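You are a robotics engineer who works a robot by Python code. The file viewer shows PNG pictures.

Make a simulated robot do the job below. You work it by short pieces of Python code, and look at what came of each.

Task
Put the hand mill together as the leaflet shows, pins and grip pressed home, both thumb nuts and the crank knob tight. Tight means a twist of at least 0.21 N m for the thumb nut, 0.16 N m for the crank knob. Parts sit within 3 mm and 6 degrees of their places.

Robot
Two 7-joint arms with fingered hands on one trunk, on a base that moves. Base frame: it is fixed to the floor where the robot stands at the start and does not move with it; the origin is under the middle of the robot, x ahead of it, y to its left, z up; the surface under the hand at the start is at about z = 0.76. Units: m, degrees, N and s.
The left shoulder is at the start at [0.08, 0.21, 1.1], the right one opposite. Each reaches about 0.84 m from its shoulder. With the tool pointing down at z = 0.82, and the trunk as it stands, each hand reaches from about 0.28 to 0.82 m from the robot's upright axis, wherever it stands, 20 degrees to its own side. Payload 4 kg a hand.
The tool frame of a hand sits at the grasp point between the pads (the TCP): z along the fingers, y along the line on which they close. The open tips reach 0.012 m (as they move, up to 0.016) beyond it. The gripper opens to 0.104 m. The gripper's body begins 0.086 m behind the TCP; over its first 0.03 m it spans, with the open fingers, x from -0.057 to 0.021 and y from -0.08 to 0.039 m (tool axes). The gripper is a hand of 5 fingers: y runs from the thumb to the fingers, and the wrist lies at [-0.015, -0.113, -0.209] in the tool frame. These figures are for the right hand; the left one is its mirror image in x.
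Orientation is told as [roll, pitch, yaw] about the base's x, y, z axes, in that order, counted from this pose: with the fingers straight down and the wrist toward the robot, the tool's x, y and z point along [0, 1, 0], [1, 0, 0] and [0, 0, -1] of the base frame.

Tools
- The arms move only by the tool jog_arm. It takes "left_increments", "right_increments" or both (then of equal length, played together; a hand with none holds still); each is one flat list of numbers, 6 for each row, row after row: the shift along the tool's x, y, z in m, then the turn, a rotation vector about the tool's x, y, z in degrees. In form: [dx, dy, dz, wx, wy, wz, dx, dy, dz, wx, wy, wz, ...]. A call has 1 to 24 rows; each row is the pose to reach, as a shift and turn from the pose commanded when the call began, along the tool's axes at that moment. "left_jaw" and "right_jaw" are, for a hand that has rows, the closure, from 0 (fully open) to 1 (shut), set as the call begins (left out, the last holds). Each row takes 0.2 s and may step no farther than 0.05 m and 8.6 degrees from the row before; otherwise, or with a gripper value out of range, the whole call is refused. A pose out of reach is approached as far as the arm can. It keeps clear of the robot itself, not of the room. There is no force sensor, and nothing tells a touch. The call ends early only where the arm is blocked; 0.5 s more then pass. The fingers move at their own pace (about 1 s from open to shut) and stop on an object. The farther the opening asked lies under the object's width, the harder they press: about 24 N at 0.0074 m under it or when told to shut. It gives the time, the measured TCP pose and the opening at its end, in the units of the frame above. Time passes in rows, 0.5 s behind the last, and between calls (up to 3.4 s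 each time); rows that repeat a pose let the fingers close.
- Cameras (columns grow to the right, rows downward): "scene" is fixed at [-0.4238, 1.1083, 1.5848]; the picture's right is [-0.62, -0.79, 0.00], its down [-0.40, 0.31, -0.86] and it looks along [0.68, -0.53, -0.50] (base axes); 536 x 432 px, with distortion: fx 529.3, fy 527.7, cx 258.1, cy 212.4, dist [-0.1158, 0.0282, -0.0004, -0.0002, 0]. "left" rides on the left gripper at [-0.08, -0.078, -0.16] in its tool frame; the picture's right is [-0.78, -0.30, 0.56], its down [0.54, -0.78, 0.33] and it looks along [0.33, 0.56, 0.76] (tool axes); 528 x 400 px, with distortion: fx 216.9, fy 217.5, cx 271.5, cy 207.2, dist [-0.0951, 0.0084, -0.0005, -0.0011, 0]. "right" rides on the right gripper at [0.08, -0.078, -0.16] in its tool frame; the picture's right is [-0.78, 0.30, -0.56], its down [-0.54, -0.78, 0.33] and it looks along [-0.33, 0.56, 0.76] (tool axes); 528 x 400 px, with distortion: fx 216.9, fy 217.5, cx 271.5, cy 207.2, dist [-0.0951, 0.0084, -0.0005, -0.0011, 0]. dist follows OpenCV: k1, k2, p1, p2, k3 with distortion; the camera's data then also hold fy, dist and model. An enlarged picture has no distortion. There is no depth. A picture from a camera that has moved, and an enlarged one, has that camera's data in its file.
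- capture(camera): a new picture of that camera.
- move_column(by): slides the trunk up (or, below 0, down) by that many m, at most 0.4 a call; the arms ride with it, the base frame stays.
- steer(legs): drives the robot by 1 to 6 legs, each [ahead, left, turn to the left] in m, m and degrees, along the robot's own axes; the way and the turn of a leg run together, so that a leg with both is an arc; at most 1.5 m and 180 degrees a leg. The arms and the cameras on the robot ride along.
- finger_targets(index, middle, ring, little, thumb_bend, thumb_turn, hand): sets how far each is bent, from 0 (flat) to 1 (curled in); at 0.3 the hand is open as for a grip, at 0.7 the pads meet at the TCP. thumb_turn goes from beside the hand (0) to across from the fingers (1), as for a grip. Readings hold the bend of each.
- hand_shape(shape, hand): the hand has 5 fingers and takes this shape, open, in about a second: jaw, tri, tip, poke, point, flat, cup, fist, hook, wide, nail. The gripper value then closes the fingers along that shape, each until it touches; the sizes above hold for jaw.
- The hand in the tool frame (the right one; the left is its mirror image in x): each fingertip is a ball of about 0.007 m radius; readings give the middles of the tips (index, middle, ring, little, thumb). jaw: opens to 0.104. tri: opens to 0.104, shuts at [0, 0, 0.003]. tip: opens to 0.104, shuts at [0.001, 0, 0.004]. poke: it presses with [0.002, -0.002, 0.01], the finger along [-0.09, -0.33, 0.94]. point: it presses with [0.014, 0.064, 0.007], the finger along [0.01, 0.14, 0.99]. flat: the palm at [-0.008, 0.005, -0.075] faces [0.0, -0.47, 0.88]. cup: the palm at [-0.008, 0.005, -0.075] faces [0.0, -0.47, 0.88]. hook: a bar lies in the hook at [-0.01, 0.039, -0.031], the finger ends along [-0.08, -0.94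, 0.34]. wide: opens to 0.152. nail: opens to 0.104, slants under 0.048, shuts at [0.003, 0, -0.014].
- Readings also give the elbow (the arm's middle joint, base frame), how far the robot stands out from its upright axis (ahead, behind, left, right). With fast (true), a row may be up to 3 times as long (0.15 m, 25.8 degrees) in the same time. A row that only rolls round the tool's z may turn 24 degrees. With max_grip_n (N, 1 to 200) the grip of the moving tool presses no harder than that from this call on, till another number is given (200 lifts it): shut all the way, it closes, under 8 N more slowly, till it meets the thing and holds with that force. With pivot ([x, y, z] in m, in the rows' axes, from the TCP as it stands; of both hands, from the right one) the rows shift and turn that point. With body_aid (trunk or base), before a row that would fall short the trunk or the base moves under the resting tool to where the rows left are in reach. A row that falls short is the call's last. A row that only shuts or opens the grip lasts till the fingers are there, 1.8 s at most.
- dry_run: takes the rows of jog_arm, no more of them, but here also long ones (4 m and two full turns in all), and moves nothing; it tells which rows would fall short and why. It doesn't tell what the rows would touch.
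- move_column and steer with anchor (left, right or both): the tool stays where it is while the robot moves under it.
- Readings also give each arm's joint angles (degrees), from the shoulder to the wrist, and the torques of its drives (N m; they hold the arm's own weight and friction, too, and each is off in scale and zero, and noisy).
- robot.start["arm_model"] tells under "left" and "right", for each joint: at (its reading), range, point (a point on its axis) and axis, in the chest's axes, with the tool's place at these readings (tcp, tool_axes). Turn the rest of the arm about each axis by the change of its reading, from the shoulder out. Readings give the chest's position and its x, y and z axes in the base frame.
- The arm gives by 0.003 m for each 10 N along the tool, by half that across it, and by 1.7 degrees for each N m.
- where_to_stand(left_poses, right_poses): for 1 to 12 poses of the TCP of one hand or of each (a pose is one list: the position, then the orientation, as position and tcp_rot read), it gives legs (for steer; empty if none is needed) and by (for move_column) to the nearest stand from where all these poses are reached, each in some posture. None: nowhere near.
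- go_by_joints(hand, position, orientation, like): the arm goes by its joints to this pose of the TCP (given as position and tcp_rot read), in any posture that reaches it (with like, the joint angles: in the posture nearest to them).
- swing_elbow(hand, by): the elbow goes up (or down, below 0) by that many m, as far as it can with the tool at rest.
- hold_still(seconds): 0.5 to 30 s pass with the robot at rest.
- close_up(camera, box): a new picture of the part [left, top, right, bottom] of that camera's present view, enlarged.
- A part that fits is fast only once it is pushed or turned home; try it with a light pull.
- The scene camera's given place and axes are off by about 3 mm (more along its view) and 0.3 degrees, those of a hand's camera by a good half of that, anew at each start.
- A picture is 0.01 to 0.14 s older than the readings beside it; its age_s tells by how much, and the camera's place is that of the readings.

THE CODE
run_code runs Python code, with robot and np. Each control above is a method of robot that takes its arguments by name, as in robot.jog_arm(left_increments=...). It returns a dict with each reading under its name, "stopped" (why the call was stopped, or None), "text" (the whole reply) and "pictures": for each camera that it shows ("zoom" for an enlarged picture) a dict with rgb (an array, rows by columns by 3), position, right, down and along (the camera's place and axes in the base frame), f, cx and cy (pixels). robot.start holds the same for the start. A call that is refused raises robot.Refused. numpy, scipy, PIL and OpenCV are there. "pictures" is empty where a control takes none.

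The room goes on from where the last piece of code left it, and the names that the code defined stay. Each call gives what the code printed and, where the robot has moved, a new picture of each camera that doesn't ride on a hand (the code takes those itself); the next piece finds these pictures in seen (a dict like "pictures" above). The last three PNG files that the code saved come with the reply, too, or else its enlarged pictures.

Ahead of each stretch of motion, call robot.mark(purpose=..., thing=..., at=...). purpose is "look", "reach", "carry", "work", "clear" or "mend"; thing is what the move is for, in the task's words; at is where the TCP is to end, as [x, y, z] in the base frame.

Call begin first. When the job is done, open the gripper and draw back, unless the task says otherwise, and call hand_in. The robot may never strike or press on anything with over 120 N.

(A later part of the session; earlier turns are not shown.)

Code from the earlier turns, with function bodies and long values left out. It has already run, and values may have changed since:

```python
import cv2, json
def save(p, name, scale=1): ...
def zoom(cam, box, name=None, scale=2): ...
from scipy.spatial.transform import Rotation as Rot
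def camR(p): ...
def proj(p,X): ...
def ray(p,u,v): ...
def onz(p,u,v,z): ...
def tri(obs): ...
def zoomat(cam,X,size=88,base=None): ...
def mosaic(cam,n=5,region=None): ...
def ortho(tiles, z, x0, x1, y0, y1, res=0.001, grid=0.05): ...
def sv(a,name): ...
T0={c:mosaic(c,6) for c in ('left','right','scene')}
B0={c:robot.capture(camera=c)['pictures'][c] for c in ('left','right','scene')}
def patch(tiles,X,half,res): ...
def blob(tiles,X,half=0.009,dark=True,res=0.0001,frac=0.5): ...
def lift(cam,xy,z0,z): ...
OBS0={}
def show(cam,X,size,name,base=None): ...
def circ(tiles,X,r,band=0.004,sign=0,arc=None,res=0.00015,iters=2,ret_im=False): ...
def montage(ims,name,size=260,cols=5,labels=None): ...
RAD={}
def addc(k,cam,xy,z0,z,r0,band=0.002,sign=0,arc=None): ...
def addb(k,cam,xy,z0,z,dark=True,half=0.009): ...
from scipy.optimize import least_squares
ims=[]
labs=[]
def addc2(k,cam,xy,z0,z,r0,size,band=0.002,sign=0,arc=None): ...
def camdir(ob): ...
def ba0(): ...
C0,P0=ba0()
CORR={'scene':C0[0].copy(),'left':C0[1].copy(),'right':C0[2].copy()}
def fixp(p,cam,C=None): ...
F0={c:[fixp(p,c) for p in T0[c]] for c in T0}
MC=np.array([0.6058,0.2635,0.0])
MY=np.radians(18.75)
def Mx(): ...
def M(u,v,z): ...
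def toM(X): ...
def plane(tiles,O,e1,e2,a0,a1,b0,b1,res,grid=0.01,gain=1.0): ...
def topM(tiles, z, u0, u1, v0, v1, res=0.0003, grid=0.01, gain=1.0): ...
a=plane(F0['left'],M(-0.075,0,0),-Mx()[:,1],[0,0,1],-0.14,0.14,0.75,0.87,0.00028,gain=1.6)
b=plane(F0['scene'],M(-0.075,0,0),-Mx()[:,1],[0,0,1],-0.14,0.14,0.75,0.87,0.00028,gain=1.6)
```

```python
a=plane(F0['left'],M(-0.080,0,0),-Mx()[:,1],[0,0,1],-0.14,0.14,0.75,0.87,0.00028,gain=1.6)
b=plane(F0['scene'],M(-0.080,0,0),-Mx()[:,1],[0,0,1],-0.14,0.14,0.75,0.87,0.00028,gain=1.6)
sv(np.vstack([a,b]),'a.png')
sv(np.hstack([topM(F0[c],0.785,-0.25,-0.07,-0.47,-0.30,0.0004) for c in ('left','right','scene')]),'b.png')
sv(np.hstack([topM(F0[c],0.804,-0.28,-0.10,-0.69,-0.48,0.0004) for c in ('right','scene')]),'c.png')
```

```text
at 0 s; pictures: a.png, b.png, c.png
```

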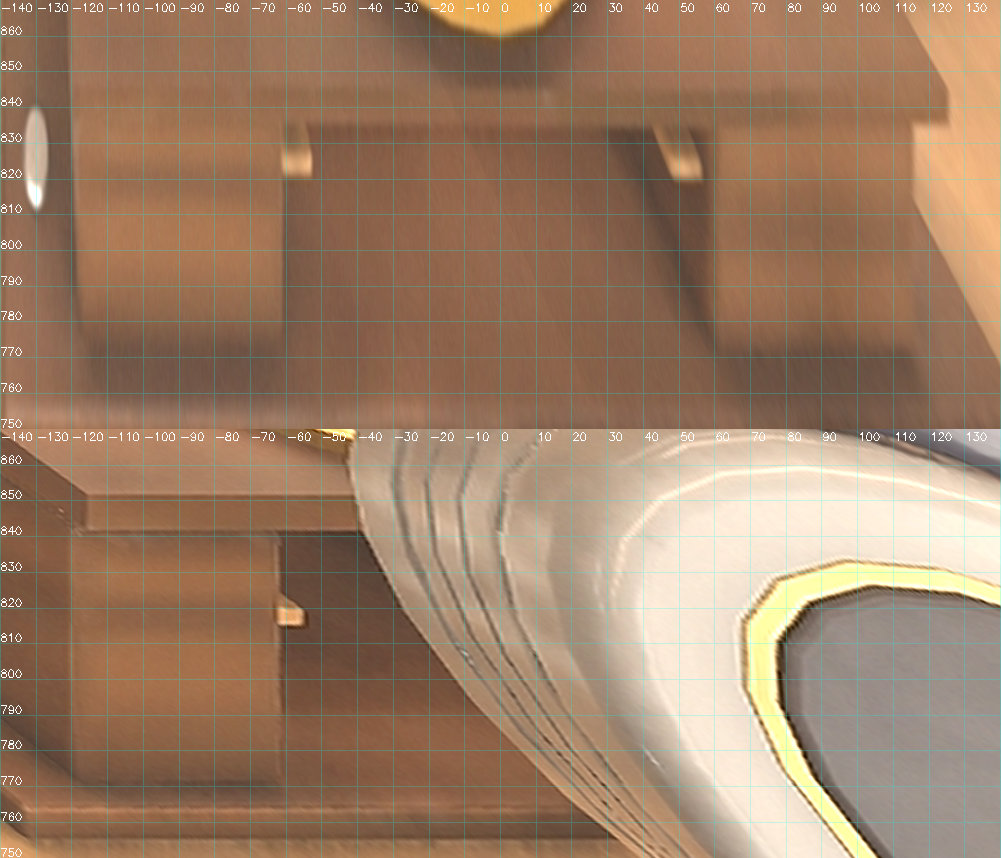

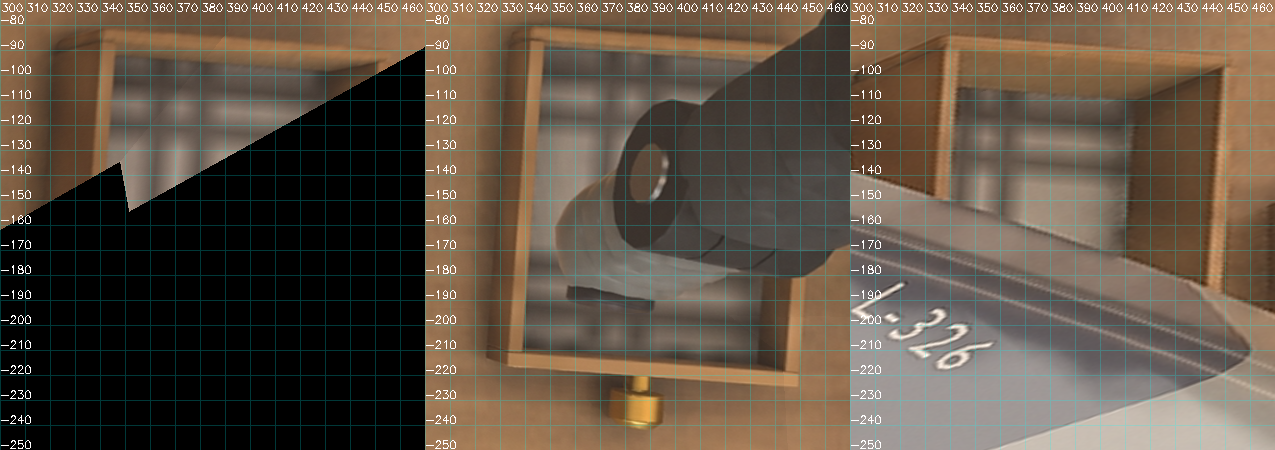

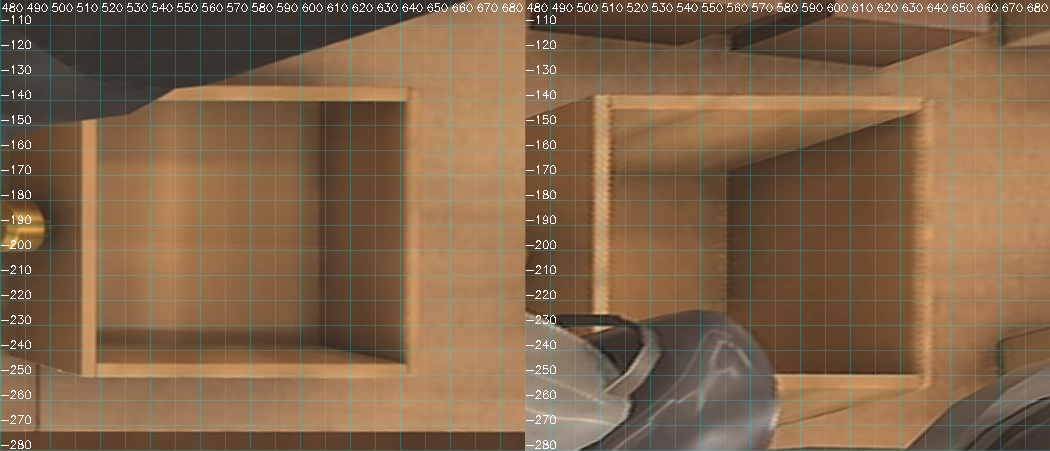

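```python
R0=np.array([[0,1,0],[1,0,0],[0,0,-1]],float).T
def RPY(r,p,y): return Rot.from_euler('xyz',[r,p,y],degrees=True).as_matrix()@R0
def toRPY(R): return Rot.from_matrix(R@R0.T).as_euler('xyz',degrees=True)
def MR(r,p,y): return RPY(r,p,y+np.degrees(MY))
ST=dict(robot.start); CMD={}
def meas(h): return np.array(ST[h+'_position'],float),RPY(*ST[h+'_tcp_rot'])
def sync(*hs):
    for h in hs or ('left','right'): CMD[h]=meas(h)
sync()
def upd(r):
    for k,v in r.items():
        if k not in ('pictures','text'): ST[k]=v
    return r
def rep(*hs):
    for h in hs or ('left','right'):
        p,R=meas(h); e=(p-CMD[h][0])*1000; er=np.degrees(Rot.from_matrix(R@CMD[h][1].T).as_rotvec())
        rp=toRPY(R); rp[2]-=np.degrees(MY)
        print(h,'M',toM(p),'rpyM',rp.round(1),'errM mm',(e@Mx()).round(1),'deg',(er@Mx()).round(1),'w',ST[h+'_width'],ST[h+'_shape'],ST[h+'_bend'])
        print('    q',ST[h+'_joint angles'],'tau',ST[h+'_joint torques'])
    print('t',ST['t'],'stopped',ST['stopped'],'chest',ST['chest position'])
def dense(start,wps):
    # wps: (pos,R,step[m per row],blend[m]); returns samples with a time cost each
    pts=[start]+[(np.array(w[0],float),w[1]) for w in wps]
    steps=[w[2] if len(w)>2 else 0.045 for w in wps]; bl=[w[3] if len(w)>3 else 0.04 for w in wps]
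    n=len(wps); rv=[Rot.from_matrix(pts[i+1][1]@pts[i][1].T).as_rotvec() for i in range(n)]
    Ls=[max(np.linalg.norm(pts[i+1][0]-pts[i][0]),np.degrees(np.linalg.norm(rv[i]))*0.045/8.0,1e-5) for i in range(n)]
    S=np.r_[0,np.cumsum(Ls)]; b=[0]+[min(bl[i],Ls[i]*0.5,Ls[i+1]*0.5) for i in range(n-1)]+[0]
    ss=np.unique(np.concatenate([np.linspace(S[i],S[i+1],max(12,int(Ls[i]/0.002))) for i in range(n)]))
    def ramp(s,s0,bb):
        d=s-s0
        if bb<=0: return max(d,0)
        return 0 if d<-bb else (d if d>bb else (d+bb)**2/(4*bb))
    def at(s):
        p=pts[0][0].copy(); R=pts[0][1]
        for i in range(n):
            f=(ramp(s,S[i],b[i])-ramp(s,S[i+1],b[i+1]))/Ls[i]
            p=p+f*(pts[i+1][0]-pts[i][0]); R=Rot.from_rotvec(f*rv[i]).as_matrix()@R
        return p,R
    v=np.array([steps[min(np.searchsorted(S,s,side='right')-1,n-1)] for s in ss]); acc=0.018
    v[0]=min(v[0],0.008); v[-1]=min(v[-1],0.005)
    for i in range(1,len(ss)): v[i]=min(v[i],np.sqrt(v[i-1]**2+2*acc*(ss[i]-ss[i-1])))
    for i in range(len(ss)-2,-1,-1): v[i]=min(v[i],np.sqrt(v[i+1]**2+2*acc*(ss[i+1]-ss[i])))
    tt=np.r_[0,np.cumsum(np.diff(ss)/(0.5*(v[1:]+v[:-1])))]
    return at,ss,tt
def plan(paths,minrows=1):
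    D={h:dense(CMD[h],w) for h,w in paths.items()}
    N=max(minrows,int(np.ceil(max(d[2][-1] for d in D.values())-0.15)),1)
    return {h:[d[0](np.interp(d[2][-1]*k/N,d[2],d[1])) for k in range(1,N+1)] for h,d in D.items()}
def rows(start,poses):
    out=[]
    for p,R in poses: out+=list(start[1].T@(p-start[0]))+list(np.degrees(Rot.from_matrix(start[1].T@R).as_rotvec()))
    return [round(float(x),5) for x in out]
def dry(**paths):
    P=plan(paths); N=len(next(iter(P.values()))); idx=list(range(N)) if N<=24 else [int(round(i)) for i in np.linspace(0,N-1,24)]
    r=robot.dry_run(**{h+'_increments':rows(CMD[h],[P[h][i] for i in idx]) for h in P}); print(N,'rows;',r['text'][:700]); return r
def play(P,**kw):
    N=len(next(iter(P.values()))); nc=int(np.ceil(N/24)); cuts=[int(round(N*i/nc)) for i in range(nc+1)]
    for a,b in zip(cuts[:-1],cuts[1:]):
        r=robot.jog_arm(**{h+'_increments':rows(CMD[h],P[h][a:b]) for h in P},**kw); upd(r)
        for h in P: CMD[h]=P[h][b-1]
        kw={k:v for k,v in kw.items() if not k.endswith('_jaw')}
        if r['stopped']: print('STOPPED',r['stopped']); print(r['text'][:600]); return r
    return r
def go(left=None,right=None,minrows=1,quiet=False,**kw):
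    paths={h:w for h,w in (('left',left),('right',right)) if w is not None}
    r=play(plan(paths,minrows),**kw)
    if not quiet: rep(*paths)
    return r
def grip(h,c,n=1,**kw):
    r=robot.jog_arm(**{h+'_increments':[0.0]*6*n,h+'_jaw':c},**kw); upd(r); rep(h); print('    tips',ST[h+'_fingertips']); return r
def mark(pu,th,at): robot.mark(purpose=pu,thing=th,at=[round(float(x),4) for x in at])
# kinematics
AM=robot.start['arm_model']
def chest(): return np.array(ST['chest position'],float),np.array(ST['chest axes'],float).T
def fk(h,q,ch=None,full=False):
    m=AM[h]; R=np.eye(3); t=np.zeros(3); pts=[];axs=[]
    for i in range(7):
        a=np.array(m['axis'][i]);a=a/np.linalg.norm(a); p=np.array(m['point'][i]); pts.append(R@p+t); axs.append(R@a)
        Ri=Rot.from_rotvec(a*np.radians(q[i]-m['at'][i])).as_matrix(); t=R@(p-Ri@p)+t; R=R@Ri
    cp,cR=ch or chest(); X=cp+cR@(R@np.array(m['tcp'])+t); Rt=cR@R@np.array(m['tool_axes']).T
    if full: return X,Rt,np.array(pts)@cR.T+cp,np.array(axs)@cR.T
    return X,Rt
def ik(h,p,R,q0=None,ch=None):
    rg=np.array(AM[h]['range'],float); q0=np.clip(np.array(ST[h+'_joint angles'] if q0 is None else q0,float),rg[:,0]+1,rg[:,1]-1)
    mid=rg.mean(1); hw=(rg[:,1]-rg[:,0])/2
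    def f(q):
        X,Rt=fk(h,q,ch); U,_,Vt=np.linalg.svd(Rt@R.T)
        return np.r_[(X-p)*1000,np.degrees(Rot.from_matrix(U@Vt).as_rotvec())*3,0.5*((q-mid)/hw)**3]
    s=least_squares(f,q0,bounds=(rg[:,0],rg[:,1])); return s.x.round(0),round(float(np.linalg.norm(s.fun[:6])),1)
blkR=MR(0,0,20.3-90); blkP=M(-0.178,-0.0217,0.781)-blkR[:,0]*0.008
flR=MR(0,0,0); flP=M(-0.1925,-0.5155-0.036,0.788)
dry(left=[(blkP+[0,0,0.10],blkR),(blkP,blkR)],right=[(flP+[0,0,0.12],flR),(flP,flR)])
print(ik('right',M(-0.13,0,0.80),MR(0,0,90)),ik('right',M(-0.2,0,0.88),MR(0,0,90)),ik('right',M(-0.18,-0.39,0.775),MR(0,0,86)))
print(ik('left',blkP,blkR), ik('left',M(-0.2,0.2,0.92),MR(0,0,-30)), ik('left',M(-0.15,0.17,0.92),MR(0,-20,-50)))
```

```text
14 rows; every row is in reach
left fingertips at the last pose, as now bent (base frame): [[0.47, 0.132, 0.778], [0.483, 0.142, 0.777], [0.497, 0.151, 0.781], [0.507, 0.163, 0.8], [0.4, 0.226, 0.779]]
right fingertips at the last pose, as now bent (base frame): [[0.652, -0.298, 0.785], [0.659, -0.313, 0.784], [0.664, -0.329, 0.787], [0.667, -0.344, 0.806], [0.543, -0.341, 0.785]]
(array([-23.,  71., -53.,  31.,  82., -74., -65.]), 0.0) (array([-10.,  75., -67.,  62.,  90., -75., -43.]), 0.0) (array([ 29.,  70., -74.,  45., 102., -88., -92.]), 0.0)
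(array([ 72.,  54., -89., 107.,  68., -66., -21.]), 0.0) (array([  95.,   51.,  -51.,  119.,   71., -101.,  -10.]), 0.0) (array([ 83.,  38., -35., 106.,  79., -97., -40.]), 0.0)
at 0 s; pictures: scene
```

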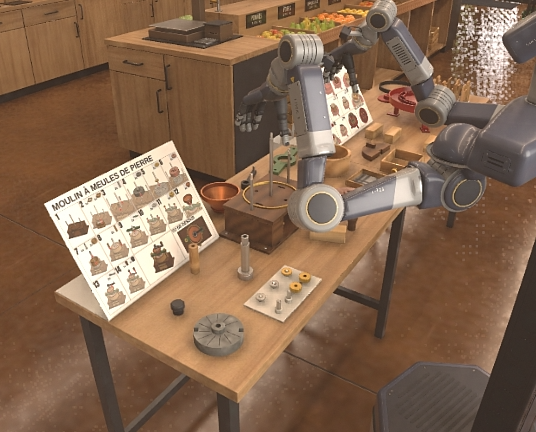

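```python
svR=MR(0,0,90-3.9); fwd=-svR[:,0]
svP=M(-0.2205,-0.391,0.7745)+fwd*0.022
Lw=(M(-0.20,0.19,0.90),MR(0,-12,-35))
dry(left=[Lw],right=[(svP+[0,0,0.085],svR)])
mark('reach','sieve drawer',svP+[0,0,0.085])
upd(robot.hand_shape(shape='wide',hand='right'))
print(ST['right_bend'],ST['right_fingertips'],ST['right_width'])
r=go(left=[Lw],right=[(svP+[0,0,0.085],svR)],right_jaw=0.10,left_jaw=0.42)
print(ST['right_fingertips'],ST['left_fingertips'])
def cap(c): return robot.capture(camera=c)['pictures'][c]
B1={c:cap(c) for c in ('left','right')}
save(B1['left'],'l.png',2); save(B1['right'],'r.png',2)
```

```text
15 rows; every row is in reach
left fingertips at the last pose, as now bent (base frame): [[0.408, 0.357, 0.909], [0.414, 0.373, 0.908], [0.419, 0.389, 0.913], [0.416, 0.405, 0.931], [0.3, 0.395, 0.886]]
right fingertips at the last pose, as now bent (base frame): [[0.522, -0.119, 0.856], [0.538, -0.113, 0.855], [0.554, -0.109, 0.859], [0.569, -0.107, 0.878], [0.558, -0.23, 0.857]]
[0.14, 0.18, 0.16, 0.05, 0.0, 1.0] [[0.0066, 0.0824, -0.0142], [-0.0106, 0.0799, -0.0108], [-0.0277, 0.0792, -0.0136], [-0.0442, 0.0732, -0.0334], [0.0025, -0.0825, -0.0135]] 0.1489
left M [-0.2001  0.1903  0.8997] rpyM [ -0.2 -12.1 -34.8] errM mm [-0.1  0.3 -0.3] deg [-0.2  0.   0.1] w 0.0604 jaw [0.47, 0.47, 0.47, 0.46, 0.47, 1.0]
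    q [96.9, 32.7, -42.9, 120.8, 69.2, -99.9, -27.8] tau [1.4, 6.93, 1.63, 3.65, 0.7, 0.53, -0.29]
right M [-0.2003 -0.3936  0.8591] rpyM [ 0.  -0.1 86. ] errM mm [-1.7 -1.1 -0.4] deg [ 0.1 -0.  -0.1] w 0.1363 wide [0.2, 0.21, 0.19, 0.1, 0.0, 1.0]
    q [25.8, 64.1, -40.5, 56.4, 77.5, -108.4, -82.5] tau [-1.3, 11.07, 5.32, 5.32, 1.15, -0.12, -0.08]
t 5.0 stopped None chest [0.0024, -0.0001, 1.101]
[[0.0055, 0.075, -0.0082], [-0.0114, 0.0762, -0.0064], [-0.0277, 0.0765, -0.0114], [-0.0444, 0.0722, -0.0314], [-0.0001, -0.0752, -0.008]] [[-0.0054, 0.037, 0.0037], [0.0112, 0.0372, 0.0043], [0.0268, 0.0369, -0.0005], [0.0417, 0.0406, -0.0119], [0.0, -0.0377, 0.0031]]
at 5 s; pictures: scene, l.png, r.png
```

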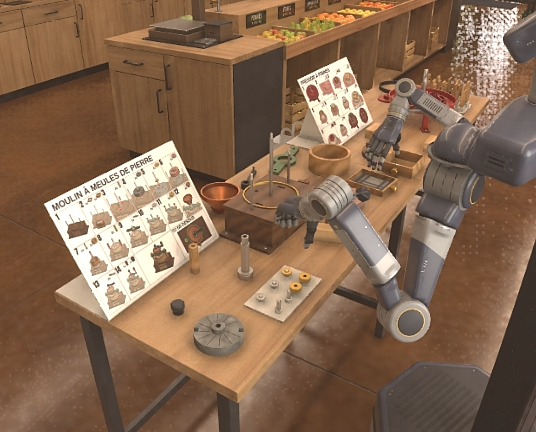

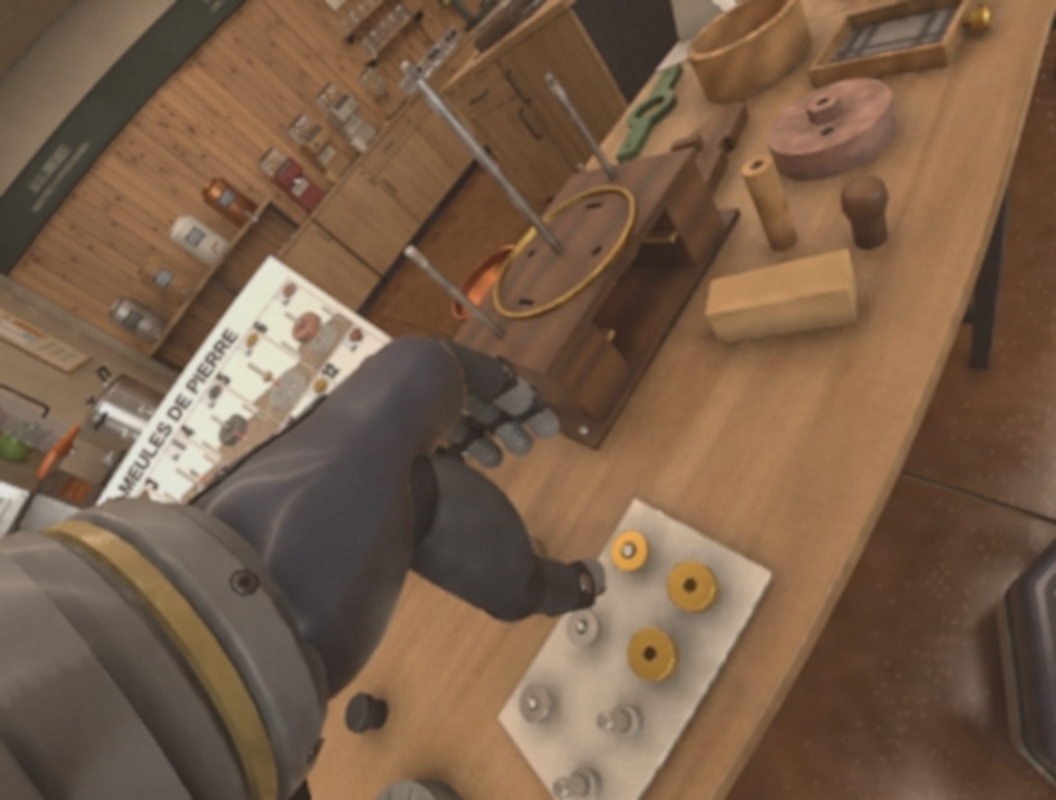

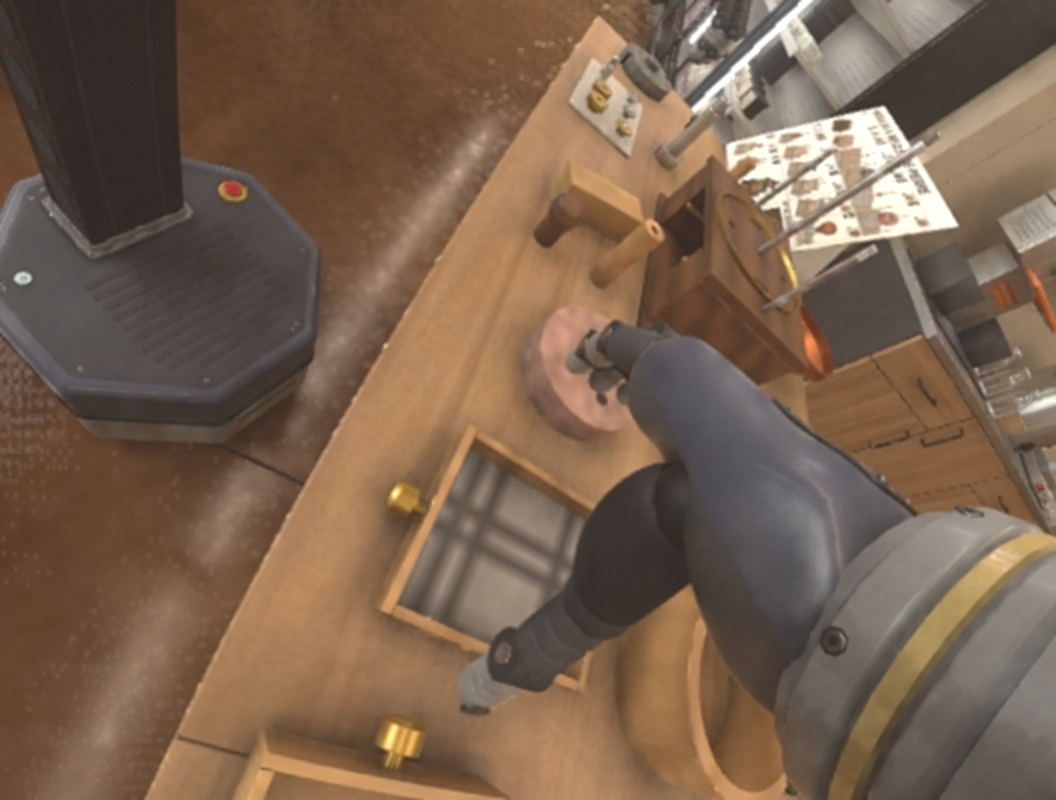

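```python
VIEWS={}; OBS={}; PT={k:v.copy() for k,v in P0.items()}
def newview(name,cam,base=None):
    b=base or cap(cam); VIEWS[name]=dict(cam=cam,base=b,fix=fixp(b,cam),tiles=[],tcp=(meas(cam)[0] if cam!='scene' else None),epoch=EPOCH); return VIEWS[name]
EPOCH=0
for c,n in (('left','l0'),('right','r0'),('scene','s')):
    VIEWS[n]=dict(cam=c,base=B0[c],fix=fixp(B0[c],c),tiles=F0[c],tcp=(np.array(robot.start[c+'_position']) if c!='scene' else None),epoch=0)
for (k,c),ob in OBS0.items(): OBS[(k,{'left':'l0','right':'r0','scene':'s'}[c])]=camdir(ob)
def vz(vn,X,size=88,margin=0,fresh=False):
    V=VIEWS[vn]
    if not fresh:
        for t in V['tiles'][::-1]:
            if (np.array(X)-t['position'])@t['along']<=0: continue
            u,v=proj(t,X)[0]; H,W=t['rgb'].shape[:2]; mm=margin/np.linalg.norm(np.array(X)-t['position'])*t['f']*1.3+15
            if margin>0 and min(u,W-u,v,H-v)>mm: return t
    u,v=proj(V['fix'],X)[0]; H,W=V['base']['rgb'].shape[:2]; w=size;h=size*H/W
    l=np.clip(u-w/2,0,W-w); t=np.clip(v-h/2,0,H-h)
    z=zoom(V['cam'],[l,t,l+w,t+h]); q=dict(z)
    for k in ('position','right','down','along'): q[k]=V['fix'][k]
    q['raw']=z; V['tiles'].append(q); return q
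ims=[];labs=[]
def oblob(k,vn,dark=True,half=0.009,X=None):
    X=PT[k] if X is None else np.array(X); t=vz(vn,X,margin=half)
    c,d,ob=blob(t,X,half,dark); c,d,ob=blob(t,c,half,dark); OBS[(k,vn)]=camdir(ob); PT.setdefault(k,c)
    im=patch(t,c,half,0.0001)[0].copy(); n=im.shape[0]; cv2.circle(im,(n//2,n//2),2,(0,255,0),-1); ims.append(im); labs.append('%s %s %.1f'%(k,vn,d*1000)); return c
def ocirc(k,vn,r,band=0.002,sign=0,arc=None,X=None,size=88):
    X=PT[k] if X is None else np.array(X); t=vz(vn,X,size,margin=r+band)
    c,d,ob,q,im=circ(t,X,r,band,sign,arc,ret_im=True,res=0.0002 if r>0.02 else 0.0001); OBS[(k,vn)]=camdir(ob); PT.setdefault(k,c)
    ims.append(im); labs.append('%s %s %.1f %.2f'%(k,vn,d*1000,q)); return c,d
def edge(t,A,B,band=0.002,sign=0,res=0.0001):
    # horizontal edge A->B; sign: brightness change toward the left of A->B
    A=np.array(A,float);B=np.array(B,float); L=np.linalg.norm(B-A); e=(B-A)/L; n=np.cross([0,0,1.],e)
    im=plane(t,A,n,e,-band,band,0,L,res,grid=0).astype(np.float32)[::-1]
    g=cv2.GaussianBlur(im,(0,0),sigmaX=1.5,sigmaY=8); d=np.gradient(g,axis=1)
    s=np.linalg.norm(d,axis=2) if sign==0 else sign*d.mean(2)
    k=s.argmax(1); a=-band+k*res; b=(np.arange(len(k))+1)*res
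    inl=np.abs(a-np.median(a))<band
    for th in (0.001,0.0005,0.0003,0.0002):
        co=np.polyfit(b[inl],a[inl],1); i2=np.abs(np.polyval(co,b)-a)<th
        if i2.sum()>10: inl=i2
    co=np.polyfit(b[inl],a[inl],1)
    return A+n*np.polyval(co,0),B+n*np.polyval(co,L),inl.mean()
def isect(l1,l2):
    a,b=l1[0][:2],l1[1][:2];c,d=l2[0][:2],l2[1][:2]; s=np.linalg.solve(np.c_[b-a,c-d],c-a); return np.r_[a+s[0]*(b-a),l1[0][2]]
def opt(k,vn,X):
    t=VIEWS[vn]['fix']; w=np.array(X)-t['position']; OBS[(k,vn)]=camR(t)@w/np.linalg.norm(w); PT.setdefault(k,np.array(X))
newview('l1','left',B1['left']); newview('r1','right',B1['right'])
for k in ('holeA','holeB','nut1','nut2','spR'): oblob(k,'l1')
for k in ('slL','slR'): oblob(k,'l1',half=0.016)
oblob('scrFL','l1',False); oblob('runL','l1')
ocirc('wB','l1',0.014); ocirc('w2','l1',0.012); ocirc('run','l1',0.055,size=100); ocirc('ring','l1',0.080,sign=-1,size=130)
oblob('spR','r1'); oblob('holeB','r1',half=0.012); ocirc('run','r1',0.055,size=110,arc=[(60,290)]); ocirc('ring','r1',0.080,sign=-1,band=0.003,size=110)
oblob('nut1','r1'); oblob('nut2','r1')
oblob('runL','s'); oblob('runR','s')
montage(ims,'a.png',200,6,labs)
for X in (M(-0.21,-0.34,0.78),M(-0.22,-0.45,0.78),M(-0.1,-0.45,0.78),M(-0.16,-0.34,0.78)): vz('r1',X,130,fresh=True)
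t=vz('s',M(-0.17,-0.42,0.78),fresh=True)
sv(np.hstack([topM(tt,0.783,-0.25,-0.07,-0.47,-0.31,0.0004) for tt in (VIEWS['r1']['tiles'],VIEWS['r0']['tiles'],t)]),'b.png')
save(t,'c.png',2)
```

```text
at 5 s; pictures: a.png, b.png, c.png
```

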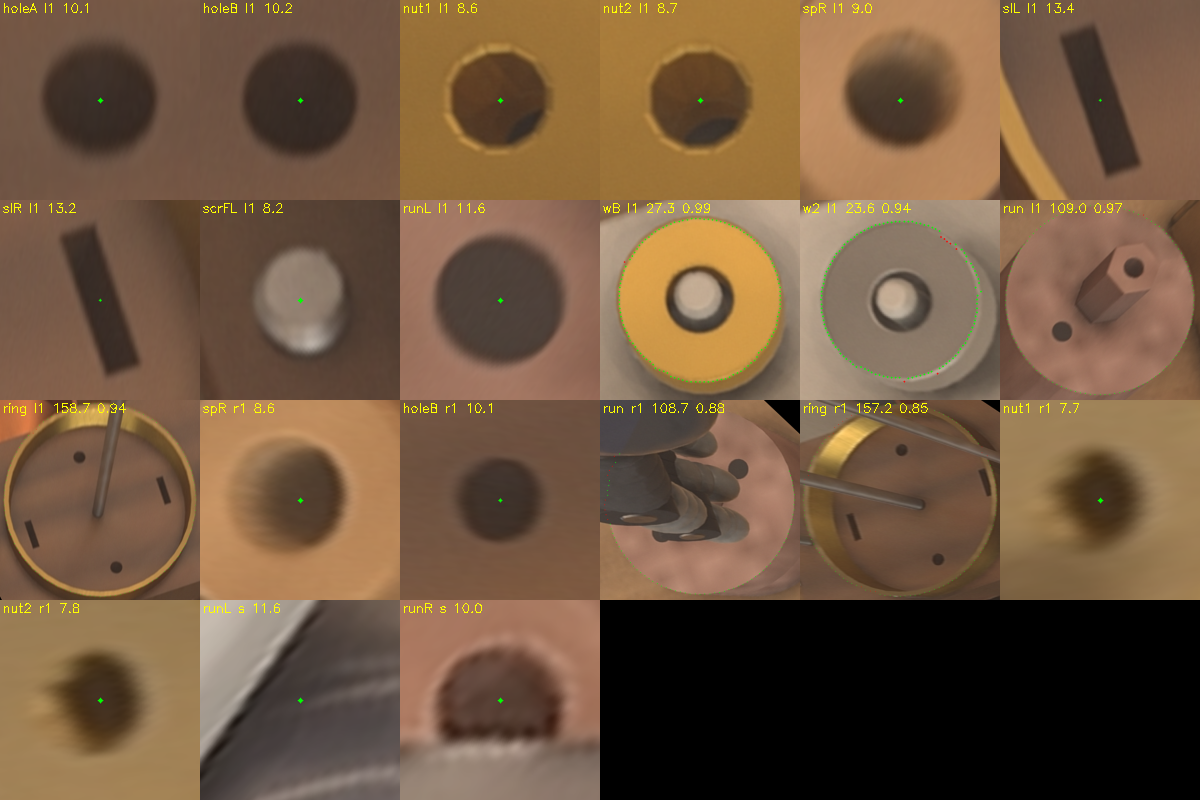

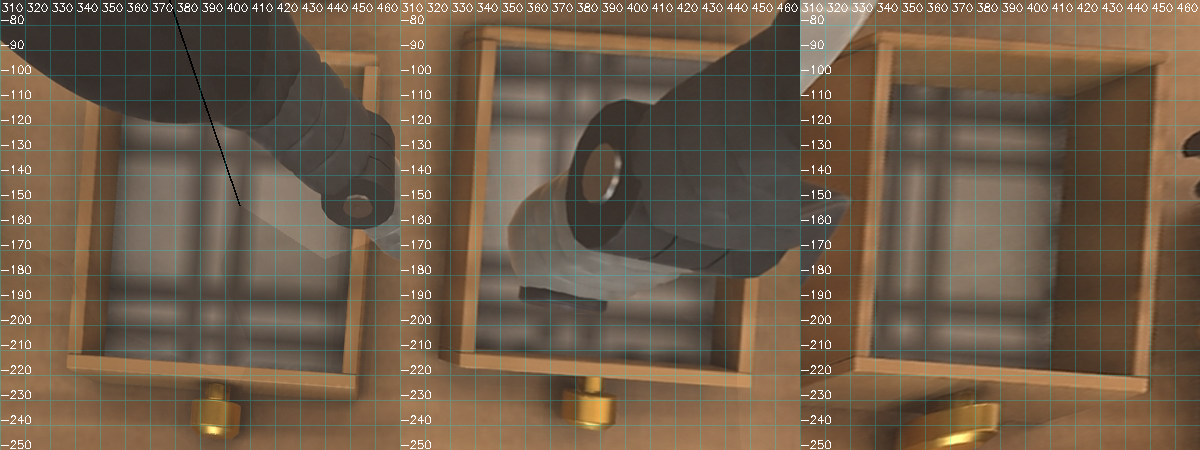

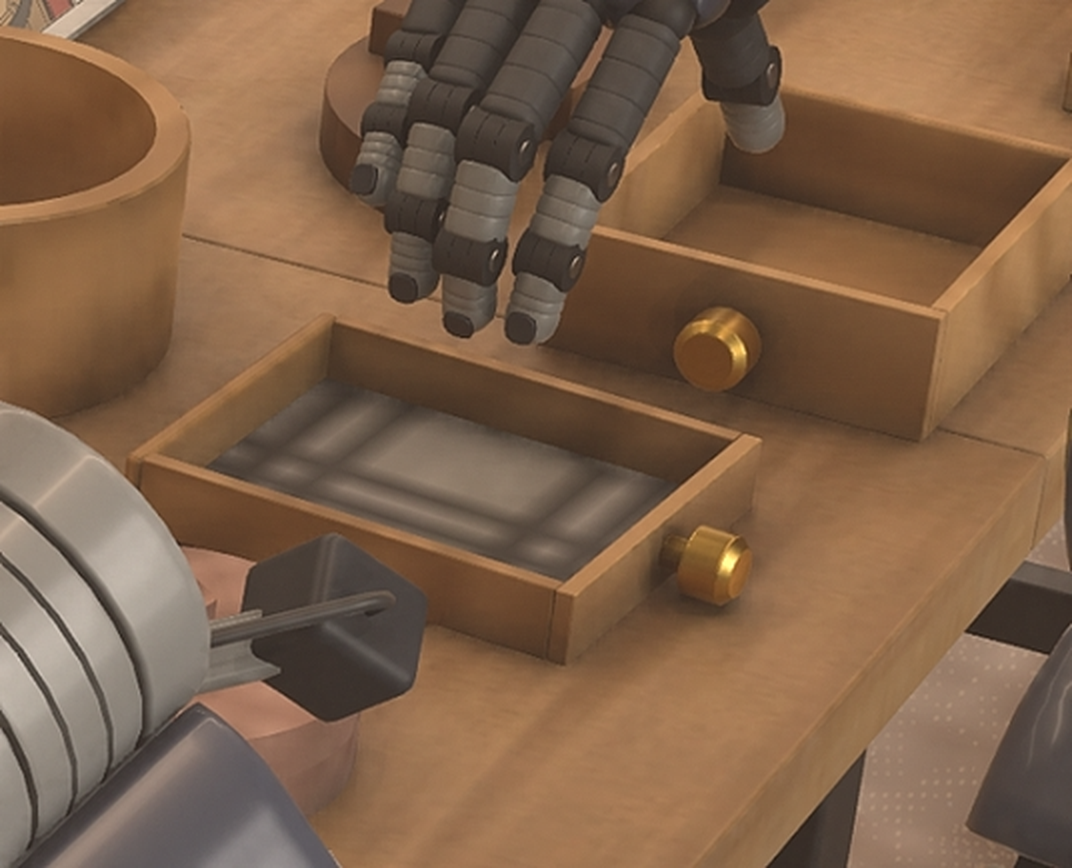

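```python
for k in (('runL','s'),('runR','s'),('spR','l1'),('spR','r1'),('nut1','r1'),('nut2','r1'),('scrFL','l1'),('scrFL','l0'),('scrFL','s'),('scrBL','l0'),('scrBL','s')): OBS.pop(k,None)
def pk(vn,u,v,z,half=0.008,res=0.00006,gain=1.2,lab=''):
    t=vz(vn,M(u,v,z),margin=half)
    a=topM(t,z,u-half,u+half,v-half,v+half,res,0.002,gain)
    a=cv2.resize(a,(267,267)); cv2.putText(a,vn+' '+lab,(150,260),0,0.5,(255,255,0),1); return a
rowsI=[]
for vn in ('r0','r1','s'):
    rowsI.append(np.hstack([pk(vn,-0.216,-0.335,0.783),pk(vn,-0.224,-0.451,0.783),pk(vn,-0.094,-0.457,0.783),pk(vn,-0.249,-0.512,0.800)]))
sv(np.vstack(rowsI),'a.png')
```

```text
at 5 s; pictures: a.png
```

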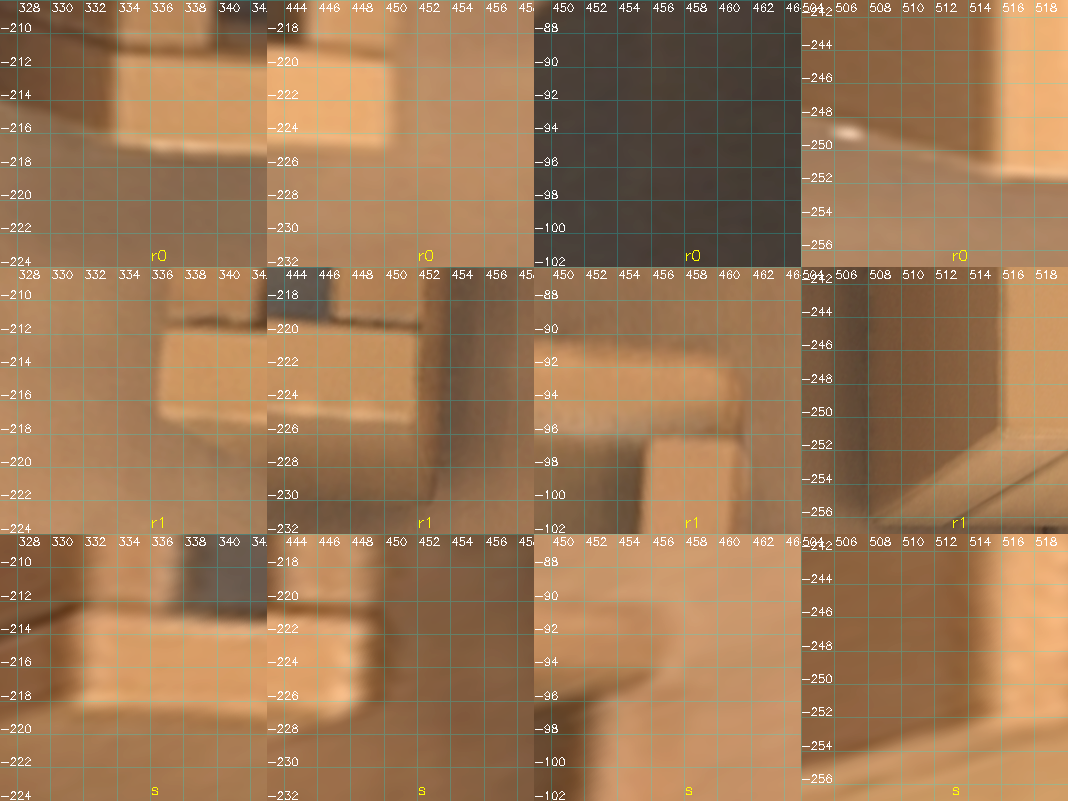

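```python
for k,z,d in (('svFL',0.783,{'r0':(-216.8,333.8),'r1':(-217.0,336.5),'s':(-218.4,331.7)}),('svFR',0.783,{'r0':(-224.8,450.3),'r1':(-225.2,451.9),'s':(-227.0,448.9)}),('flN',0.800,{'r0':(-251.6,515.8),'r1':(-250.7,516.2),'s':(-252.6,515.6)})):
    for vn,(u,w) in d.items(): opt(k,vn,M(u/1000,-w/1000,z))
EP={0:np.zeros(3)}
def ba(verbose=True,sp=0.0004,sr=0.08,only=None):
    cnt={}
    for k,v in OBS: cnt[k]=cnt.get(k,0)+1
    names=sorted(k for k in cnt if cnt[k]>1); obs=[(k,v) for k,v in OBS if cnt[k]>1]
    vs=[v for v in VIEWS if v!='s' and any(o[1]==v for o in obs)]; cams=['scene','left','right']
    allv=['s']+vs; nV=len(vs)
    vi=np.array([allv.index(v) for k,v in obs]); ki=np.array([names.index(k) for k,v in obs]); D=np.array([OBS[o] for o in obs])
    RB=[camR(VIEWS[v]['base']) for v in allv]
    def poses(x):
        C=x[:18].reshape(3,6); N=x[18:18+6*nV].reshape(-1,6); Os=[];Rs=[]
        for j,v in enumerate(allv):
            V=VIEWS[v]; c=C[cams.index(V['cam'])]; R=RB[j].T@Rot.from_rotvec(c[3:]).as_matrix(); o=V['base']['position']+RB[j].T@c[:3]
            if j>0:
                Rn=Rot.from_rotvec(N[j-1,3:]).as_matrix(); o=V['tcp']+Rn@(o-V['tcp'])+N[j-1,:3]; R=Rn@R
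            Os.append(o);Rs.append(R)
        return np.array(Os),np.array(Rs)
    sig=np.r_[np.concatenate([np.r_[[0.002*s,0.002*s,0.005*s],[np.radians(0.3*s)]*3] for s in (1,0.6,0.6)]),np.tile(np.r_[[sp]*3,[np.radians(sr)]*3],nV)]
    def res(x):
        Os,Rs=poses(x); P=x[18+6*nV:].reshape(-1,3)
        w=np.einsum('nij,nj->ni',Rs[vi],D); d=P[ki]-Os[vi]; e=(d-w*(d*w).sum(1,keepdims=True))/0.00015
        n=np.linalg.norm(e,axis=1,keepdims=True); e=e/np.sqrt(np.sqrt(1+(n/2)**2))
        return np.r_[e.ravel(),x[:18+6*nV]/sig]
    x0=np.r_[np.concatenate([CORR[c] for c in cams]),np.zeros(6*nV),np.array([PT[k] for k in names]).ravel()]
    s=least_squares(res,x0,x_scale=0.001); C=s.x[:18].reshape(3,6); N=s.x[18:18+6*nV].reshape(-1,6); P=s.x[18+6*nV:].reshape(-1,3)
    sd=np.sqrt(np.diag(np.linalg.pinv(s.jac.T@s.jac)))
    for i,c in enumerate(cams): CORR[c]=C[i].copy()
    Os,Rs=poses(s.x)
    for j,v in enumerate(allv):
        for q in [VIEWS[v]['fix']]+VIEWS[v]['tiles']:
            q['position']=Os[j]; q['right'],q['down'],q['along']=Rs[j].T
    r=np.linalg.norm(s.fun[:3*len(obs)].reshape(-1,3),axis=1)*0.15
    for i,k in enumerate(names): PT[k]=P[i]
    if verbose:
        print(np.c_[C[:,:3]*1000,np.degrees(C[:,3:])].round(2)); print('sd',(sd[:18].reshape(3,6)[:,:3]*1000).round(1).tolist())
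        for v,n in zip(vs,N): print(v,(n[:3]*1000).round(2),np.degrees(n[3:]).round(2))
        for i,k in enumerate(names):
            if only is None or k in only: print(k,(toM(P[i])*1000).round(1),[(o[1],round(float(r[j]),2)) for j,o in enumerate(obs) if o[0]==k and r[j]>0.2])
ba()
```

```text
[[ 0.31  0.8  -2.18 -0.3  -0.23 -0.04]
 [-1.24  0.4  -5.25  0.17 -0.06 -0.09]
 [-1.24 -0.44 -0.03  0.05  0.02 -0.07]]
sd [[1.5, 1.5, 2.4], [0.8, 0.7, 1.0], [0.7, 0.6, 1.1]]
l0 [ 0.15 -0.12 -0.28] [-0.02 -0.01 -0.02]
r0 [ 0.16  0.01 -0.38] [ 0.03  0.   -0.01]
l1 [-0.21  0.29  0.36] [-0.02 -0.02  0.01]
r1 [-0.07 -0.19  0.32] [ 0.03 -0.05  0.01]
bed [-161.7  468.9  796.9] []
brL [ 167.3 -293.   773.7] []
brR [ 204.2 -485.4  773.8] []
flN [-251.2 -517.1  798.7] [('r1', 0.2)]
holeA [ 50.2   0.9 855. ] []
holeB [-48.8   0.8 854.8] []
hop [171.4  15.6 826.4] []
nut1 [-222.7  239.7  781.5] []
nut2 [-222.3  193.3  781.4] []
ring [  0.8   0.9 860. ] []
run [-138.4 -235.2  789.2] []
runL [-148.8 -208.1  789.6] []
runR [-127.9 -262.   790.2] []
slL [  0.8  60.4 855.1] []
slR [  0.7 -58.8 854.8] []
slv [-82.8 251.3 881. ] []
spL [ 36.3 307.6 840. ] []
spR [-142.4 -101.8  838.9] []
svFL [-216.6 -334.6  780.7] []
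svFR [-224.9 -452.   780.6] [('r0', 0.23)]
tun [  27.  -432.   825.7] []
w1 [-171.5  256.4  777.9] []
w2 [-171.3  316.5  778.1] []
wB [-171.4  196.3  777.9] []
at 5 s; pictures: none, as the robot has not moved
```

```python
MC=M(0.00075,0.00085,0)
for vn in ('l1','r1'):
    for X in (M(-0.08,0.05,0.81),M(-0.08,-0.05,0.81)): vz(vn,X,88,fresh=True)
def front(vn,u,v0=-0.08,v1=0.08,z0=0.755,z1=0.86,res=0.0003,gain=1.8,grid=0.005,tiles=None): return plane(tiles or VIEWS[vn]['tiles'],M(u,0,0),-Mx()[:,1],[0,0,1],-v1,-v0,z0,z1,res,grid,gain)
sv(np.vstack([np.hstack([front('l1',u,grid=0.01),front('r1',u,grid=0.01)]) for u in (-0.080,-0.078)]),'a.png')
save(VIEWS['l1']['tiles'][-1],'b.png',2)
print(ST['left_elbow'],toM(ST['left_elbow']))
```

```text
[0.0466, 0.356, 0.8401] [-0.5005  0.2665  0.8401]
at 5 s; pictures: a.png, b.png
```

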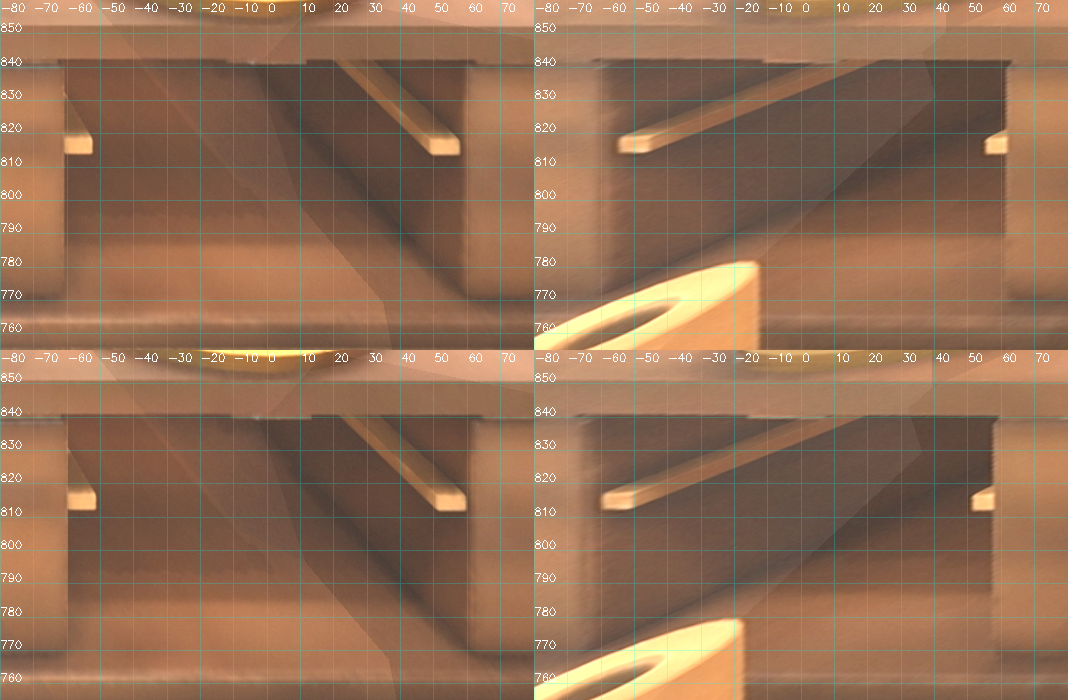

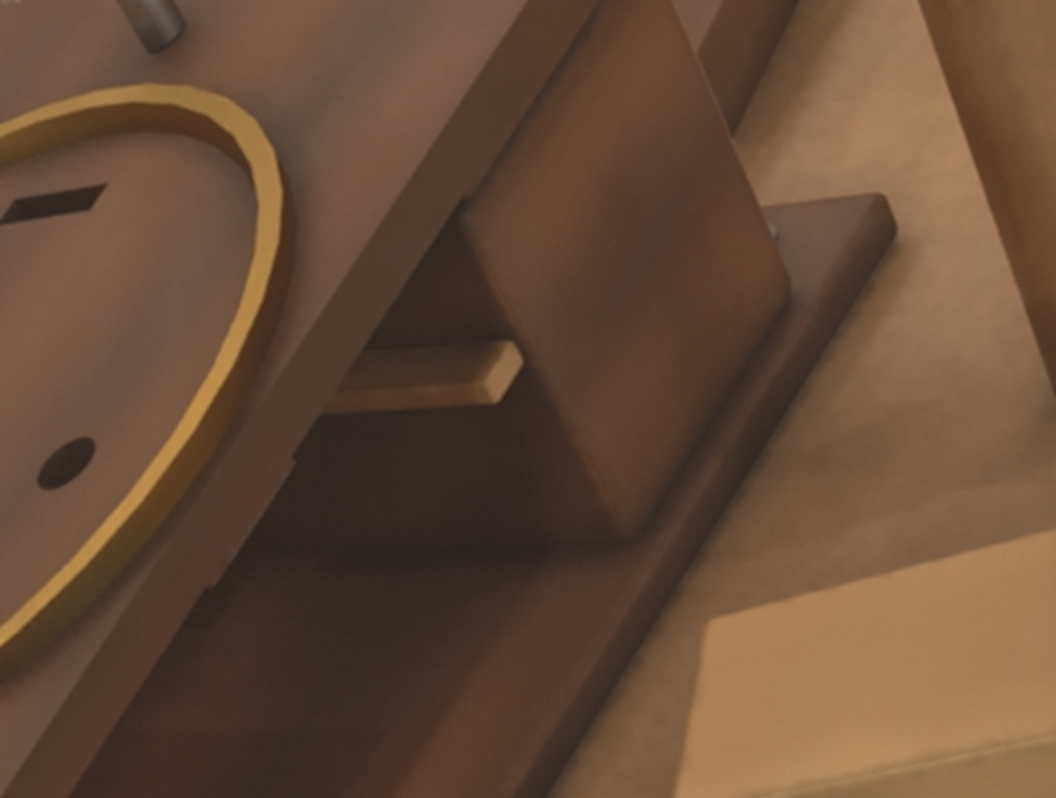

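```python
sync('right')
svR=MR(0,0,90-4.04); fwd=-svR[:,0]
svF=(PT['svFL']+PT['svFR'])/2; svP=svF+fwd*0.022; svP[2]=0.772
mark('reach','sieve drawer',svP)
go(right=[(svP,svR,0.03)])
grip('right',0.30,max_grip_n=16)
t=vz('s',M(-0.17,-0.40,0.78),fresh=True); save(t,'a.png',2)
save(cap('right'),'r.png',2)
```

```text
right M [-0.198  -0.3955  0.7723] rpyM [ 0.1 -0.2 86. ] errM mm [1.6 0.2 0.3] deg [ 0.2  0.1 -0. ] w 0.137 wide [0.2, 0.21, 0.19, 0.1, 0.0, 1.0]
    q [25.3, 57.1, -42.6, 50.8, 72.6, -101.0, -91.7] tau [-0.97, 11.78, 5.09, 5.56, 0.96, -0.09, -0.11]
t 6.8 stopped None chest [0.0022, -0.0, 1.101]
right M [-0.1985 -0.3948  0.7723] rpyM [-0.  -0.4 86. ] errM mm [1.1 0.9 0.3] deg [ 0.4 -0.  -0. ] w 0.1184 wide [0.28, 0.27, 0.26, 0.3, 0.16, 0.97]
    q [25.3, 57.2, -42.5, 50.6, 72.8, -101.0, -91.8] tau [-1.49, 11.23, 4.55, 4.89, 0.78, -0.26, -0.19]
t 8.3 stopped None chest [0.0022, -0.0, 1.1011]
    tips [[0.0052, 0.0647, -0.0017], [-0.0105, 0.0656, 0.0015], [-0.0271, 0.0646, -0.003], [-0.043, 0.0576, -0.0196], [0.0012, -0.064, -0.0014]]
at 8 s; pictures: scene, a.png, r.png
```

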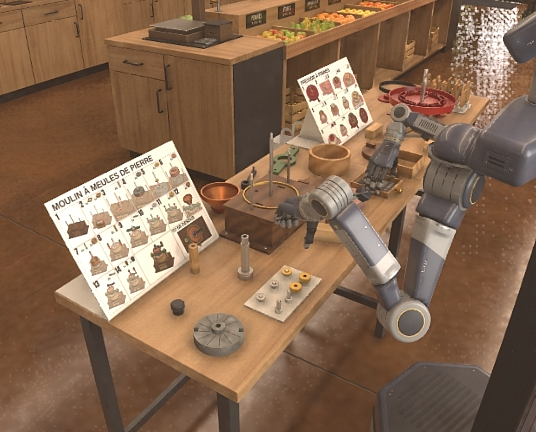

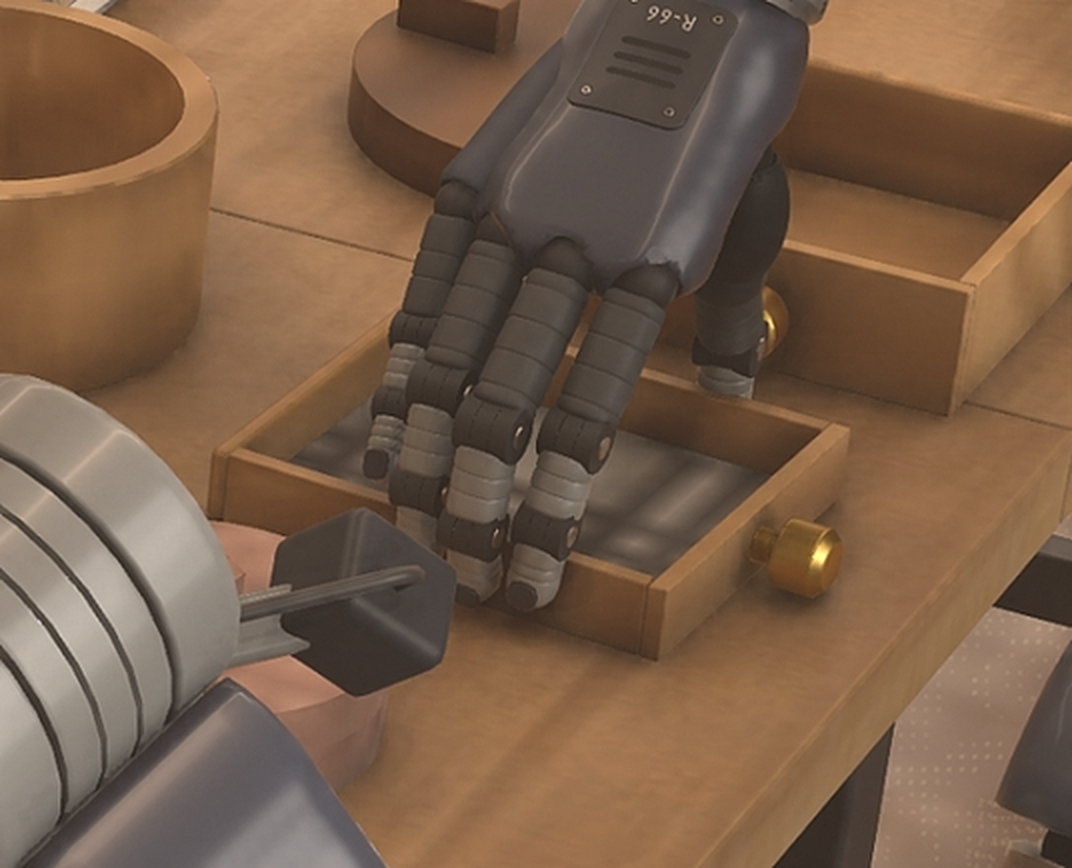

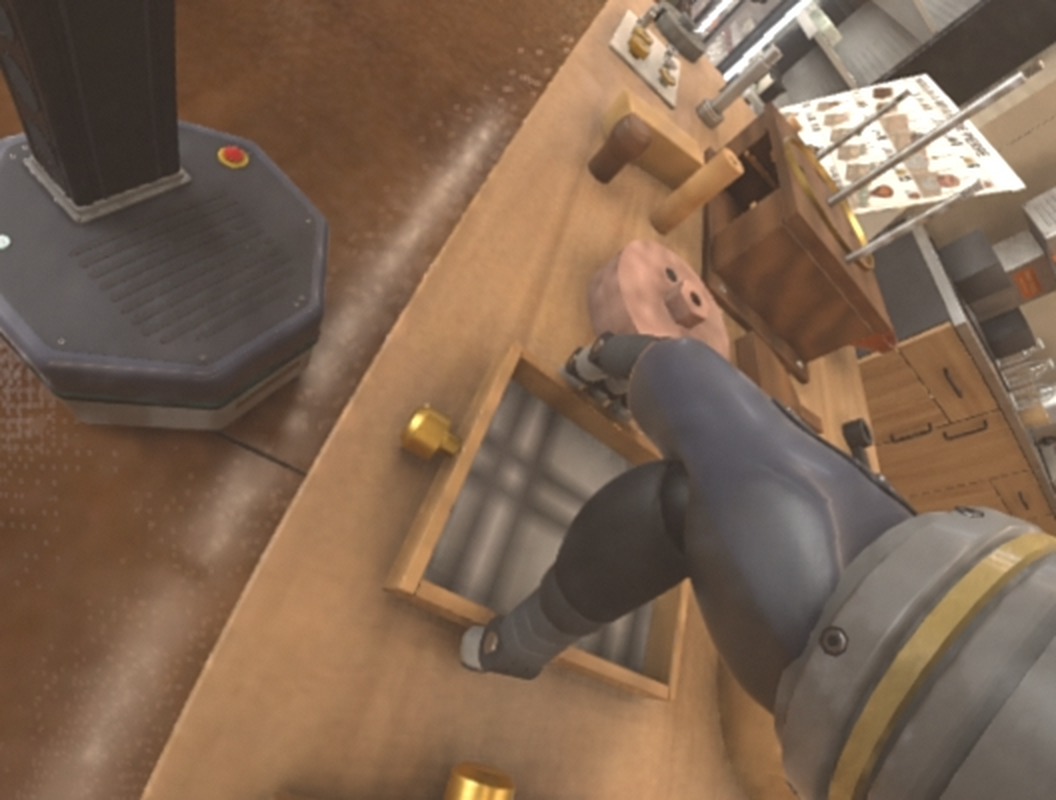

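```python
Rm=MR(0,0,90)
p0=CMD['right'][0]; tgt=M(-0.208,0.0,0.8325)
path=[(p0+[0,0,0.10],svR,0.035,0.04),(M(-0.21,-0.01,0.875),Rm,0.045,0.025),(tgt,Rm,0.02)]
dry(right=path)
mark('carry','sieve drawer',tgt)
go(right=path)
newview('l2','left'); newview('r2','right')
save(VIEWS['l2']['base'],'l.png',2); save(VIEWS['r2']['base'],'r.png',2)
save(vz('l2',M(-0.10,0,0.825),130,fresh=True),'a.png',2)
```

```text
15 rows; every row is in reach
right fingertips at the last pose, as now bent (base frame): [[0.382, 0.257, 0.834], [0.398, 0.263, 0.83], [0.413, 0.268, 0.835], [0.43, 0.267, 0.852], [0.428, 0.137, 0.833]]
right M [-0.209   0.0018  0.8301] rpyM [-0.1  0.2 90.3] errM mm [-1.   1.8 -2.4] deg [-0.2 -0.1  0.4] w 0.1162 wide [0.27, 0.27, 0.26, 0.3, 0.38, 0.97]
    q [-14.8, 60.9, -50.2, 63.8, 71.3, -81.0, -46.4] tau [-1.15, 11.41, 6.26, 5.33, 0.94, 0.53, -0.12]
t 11.8 stopped None chest [0.0021, 0.0011, 1.0993]
at 12 s; pictures: scene, l.png, r.png, a.png
```

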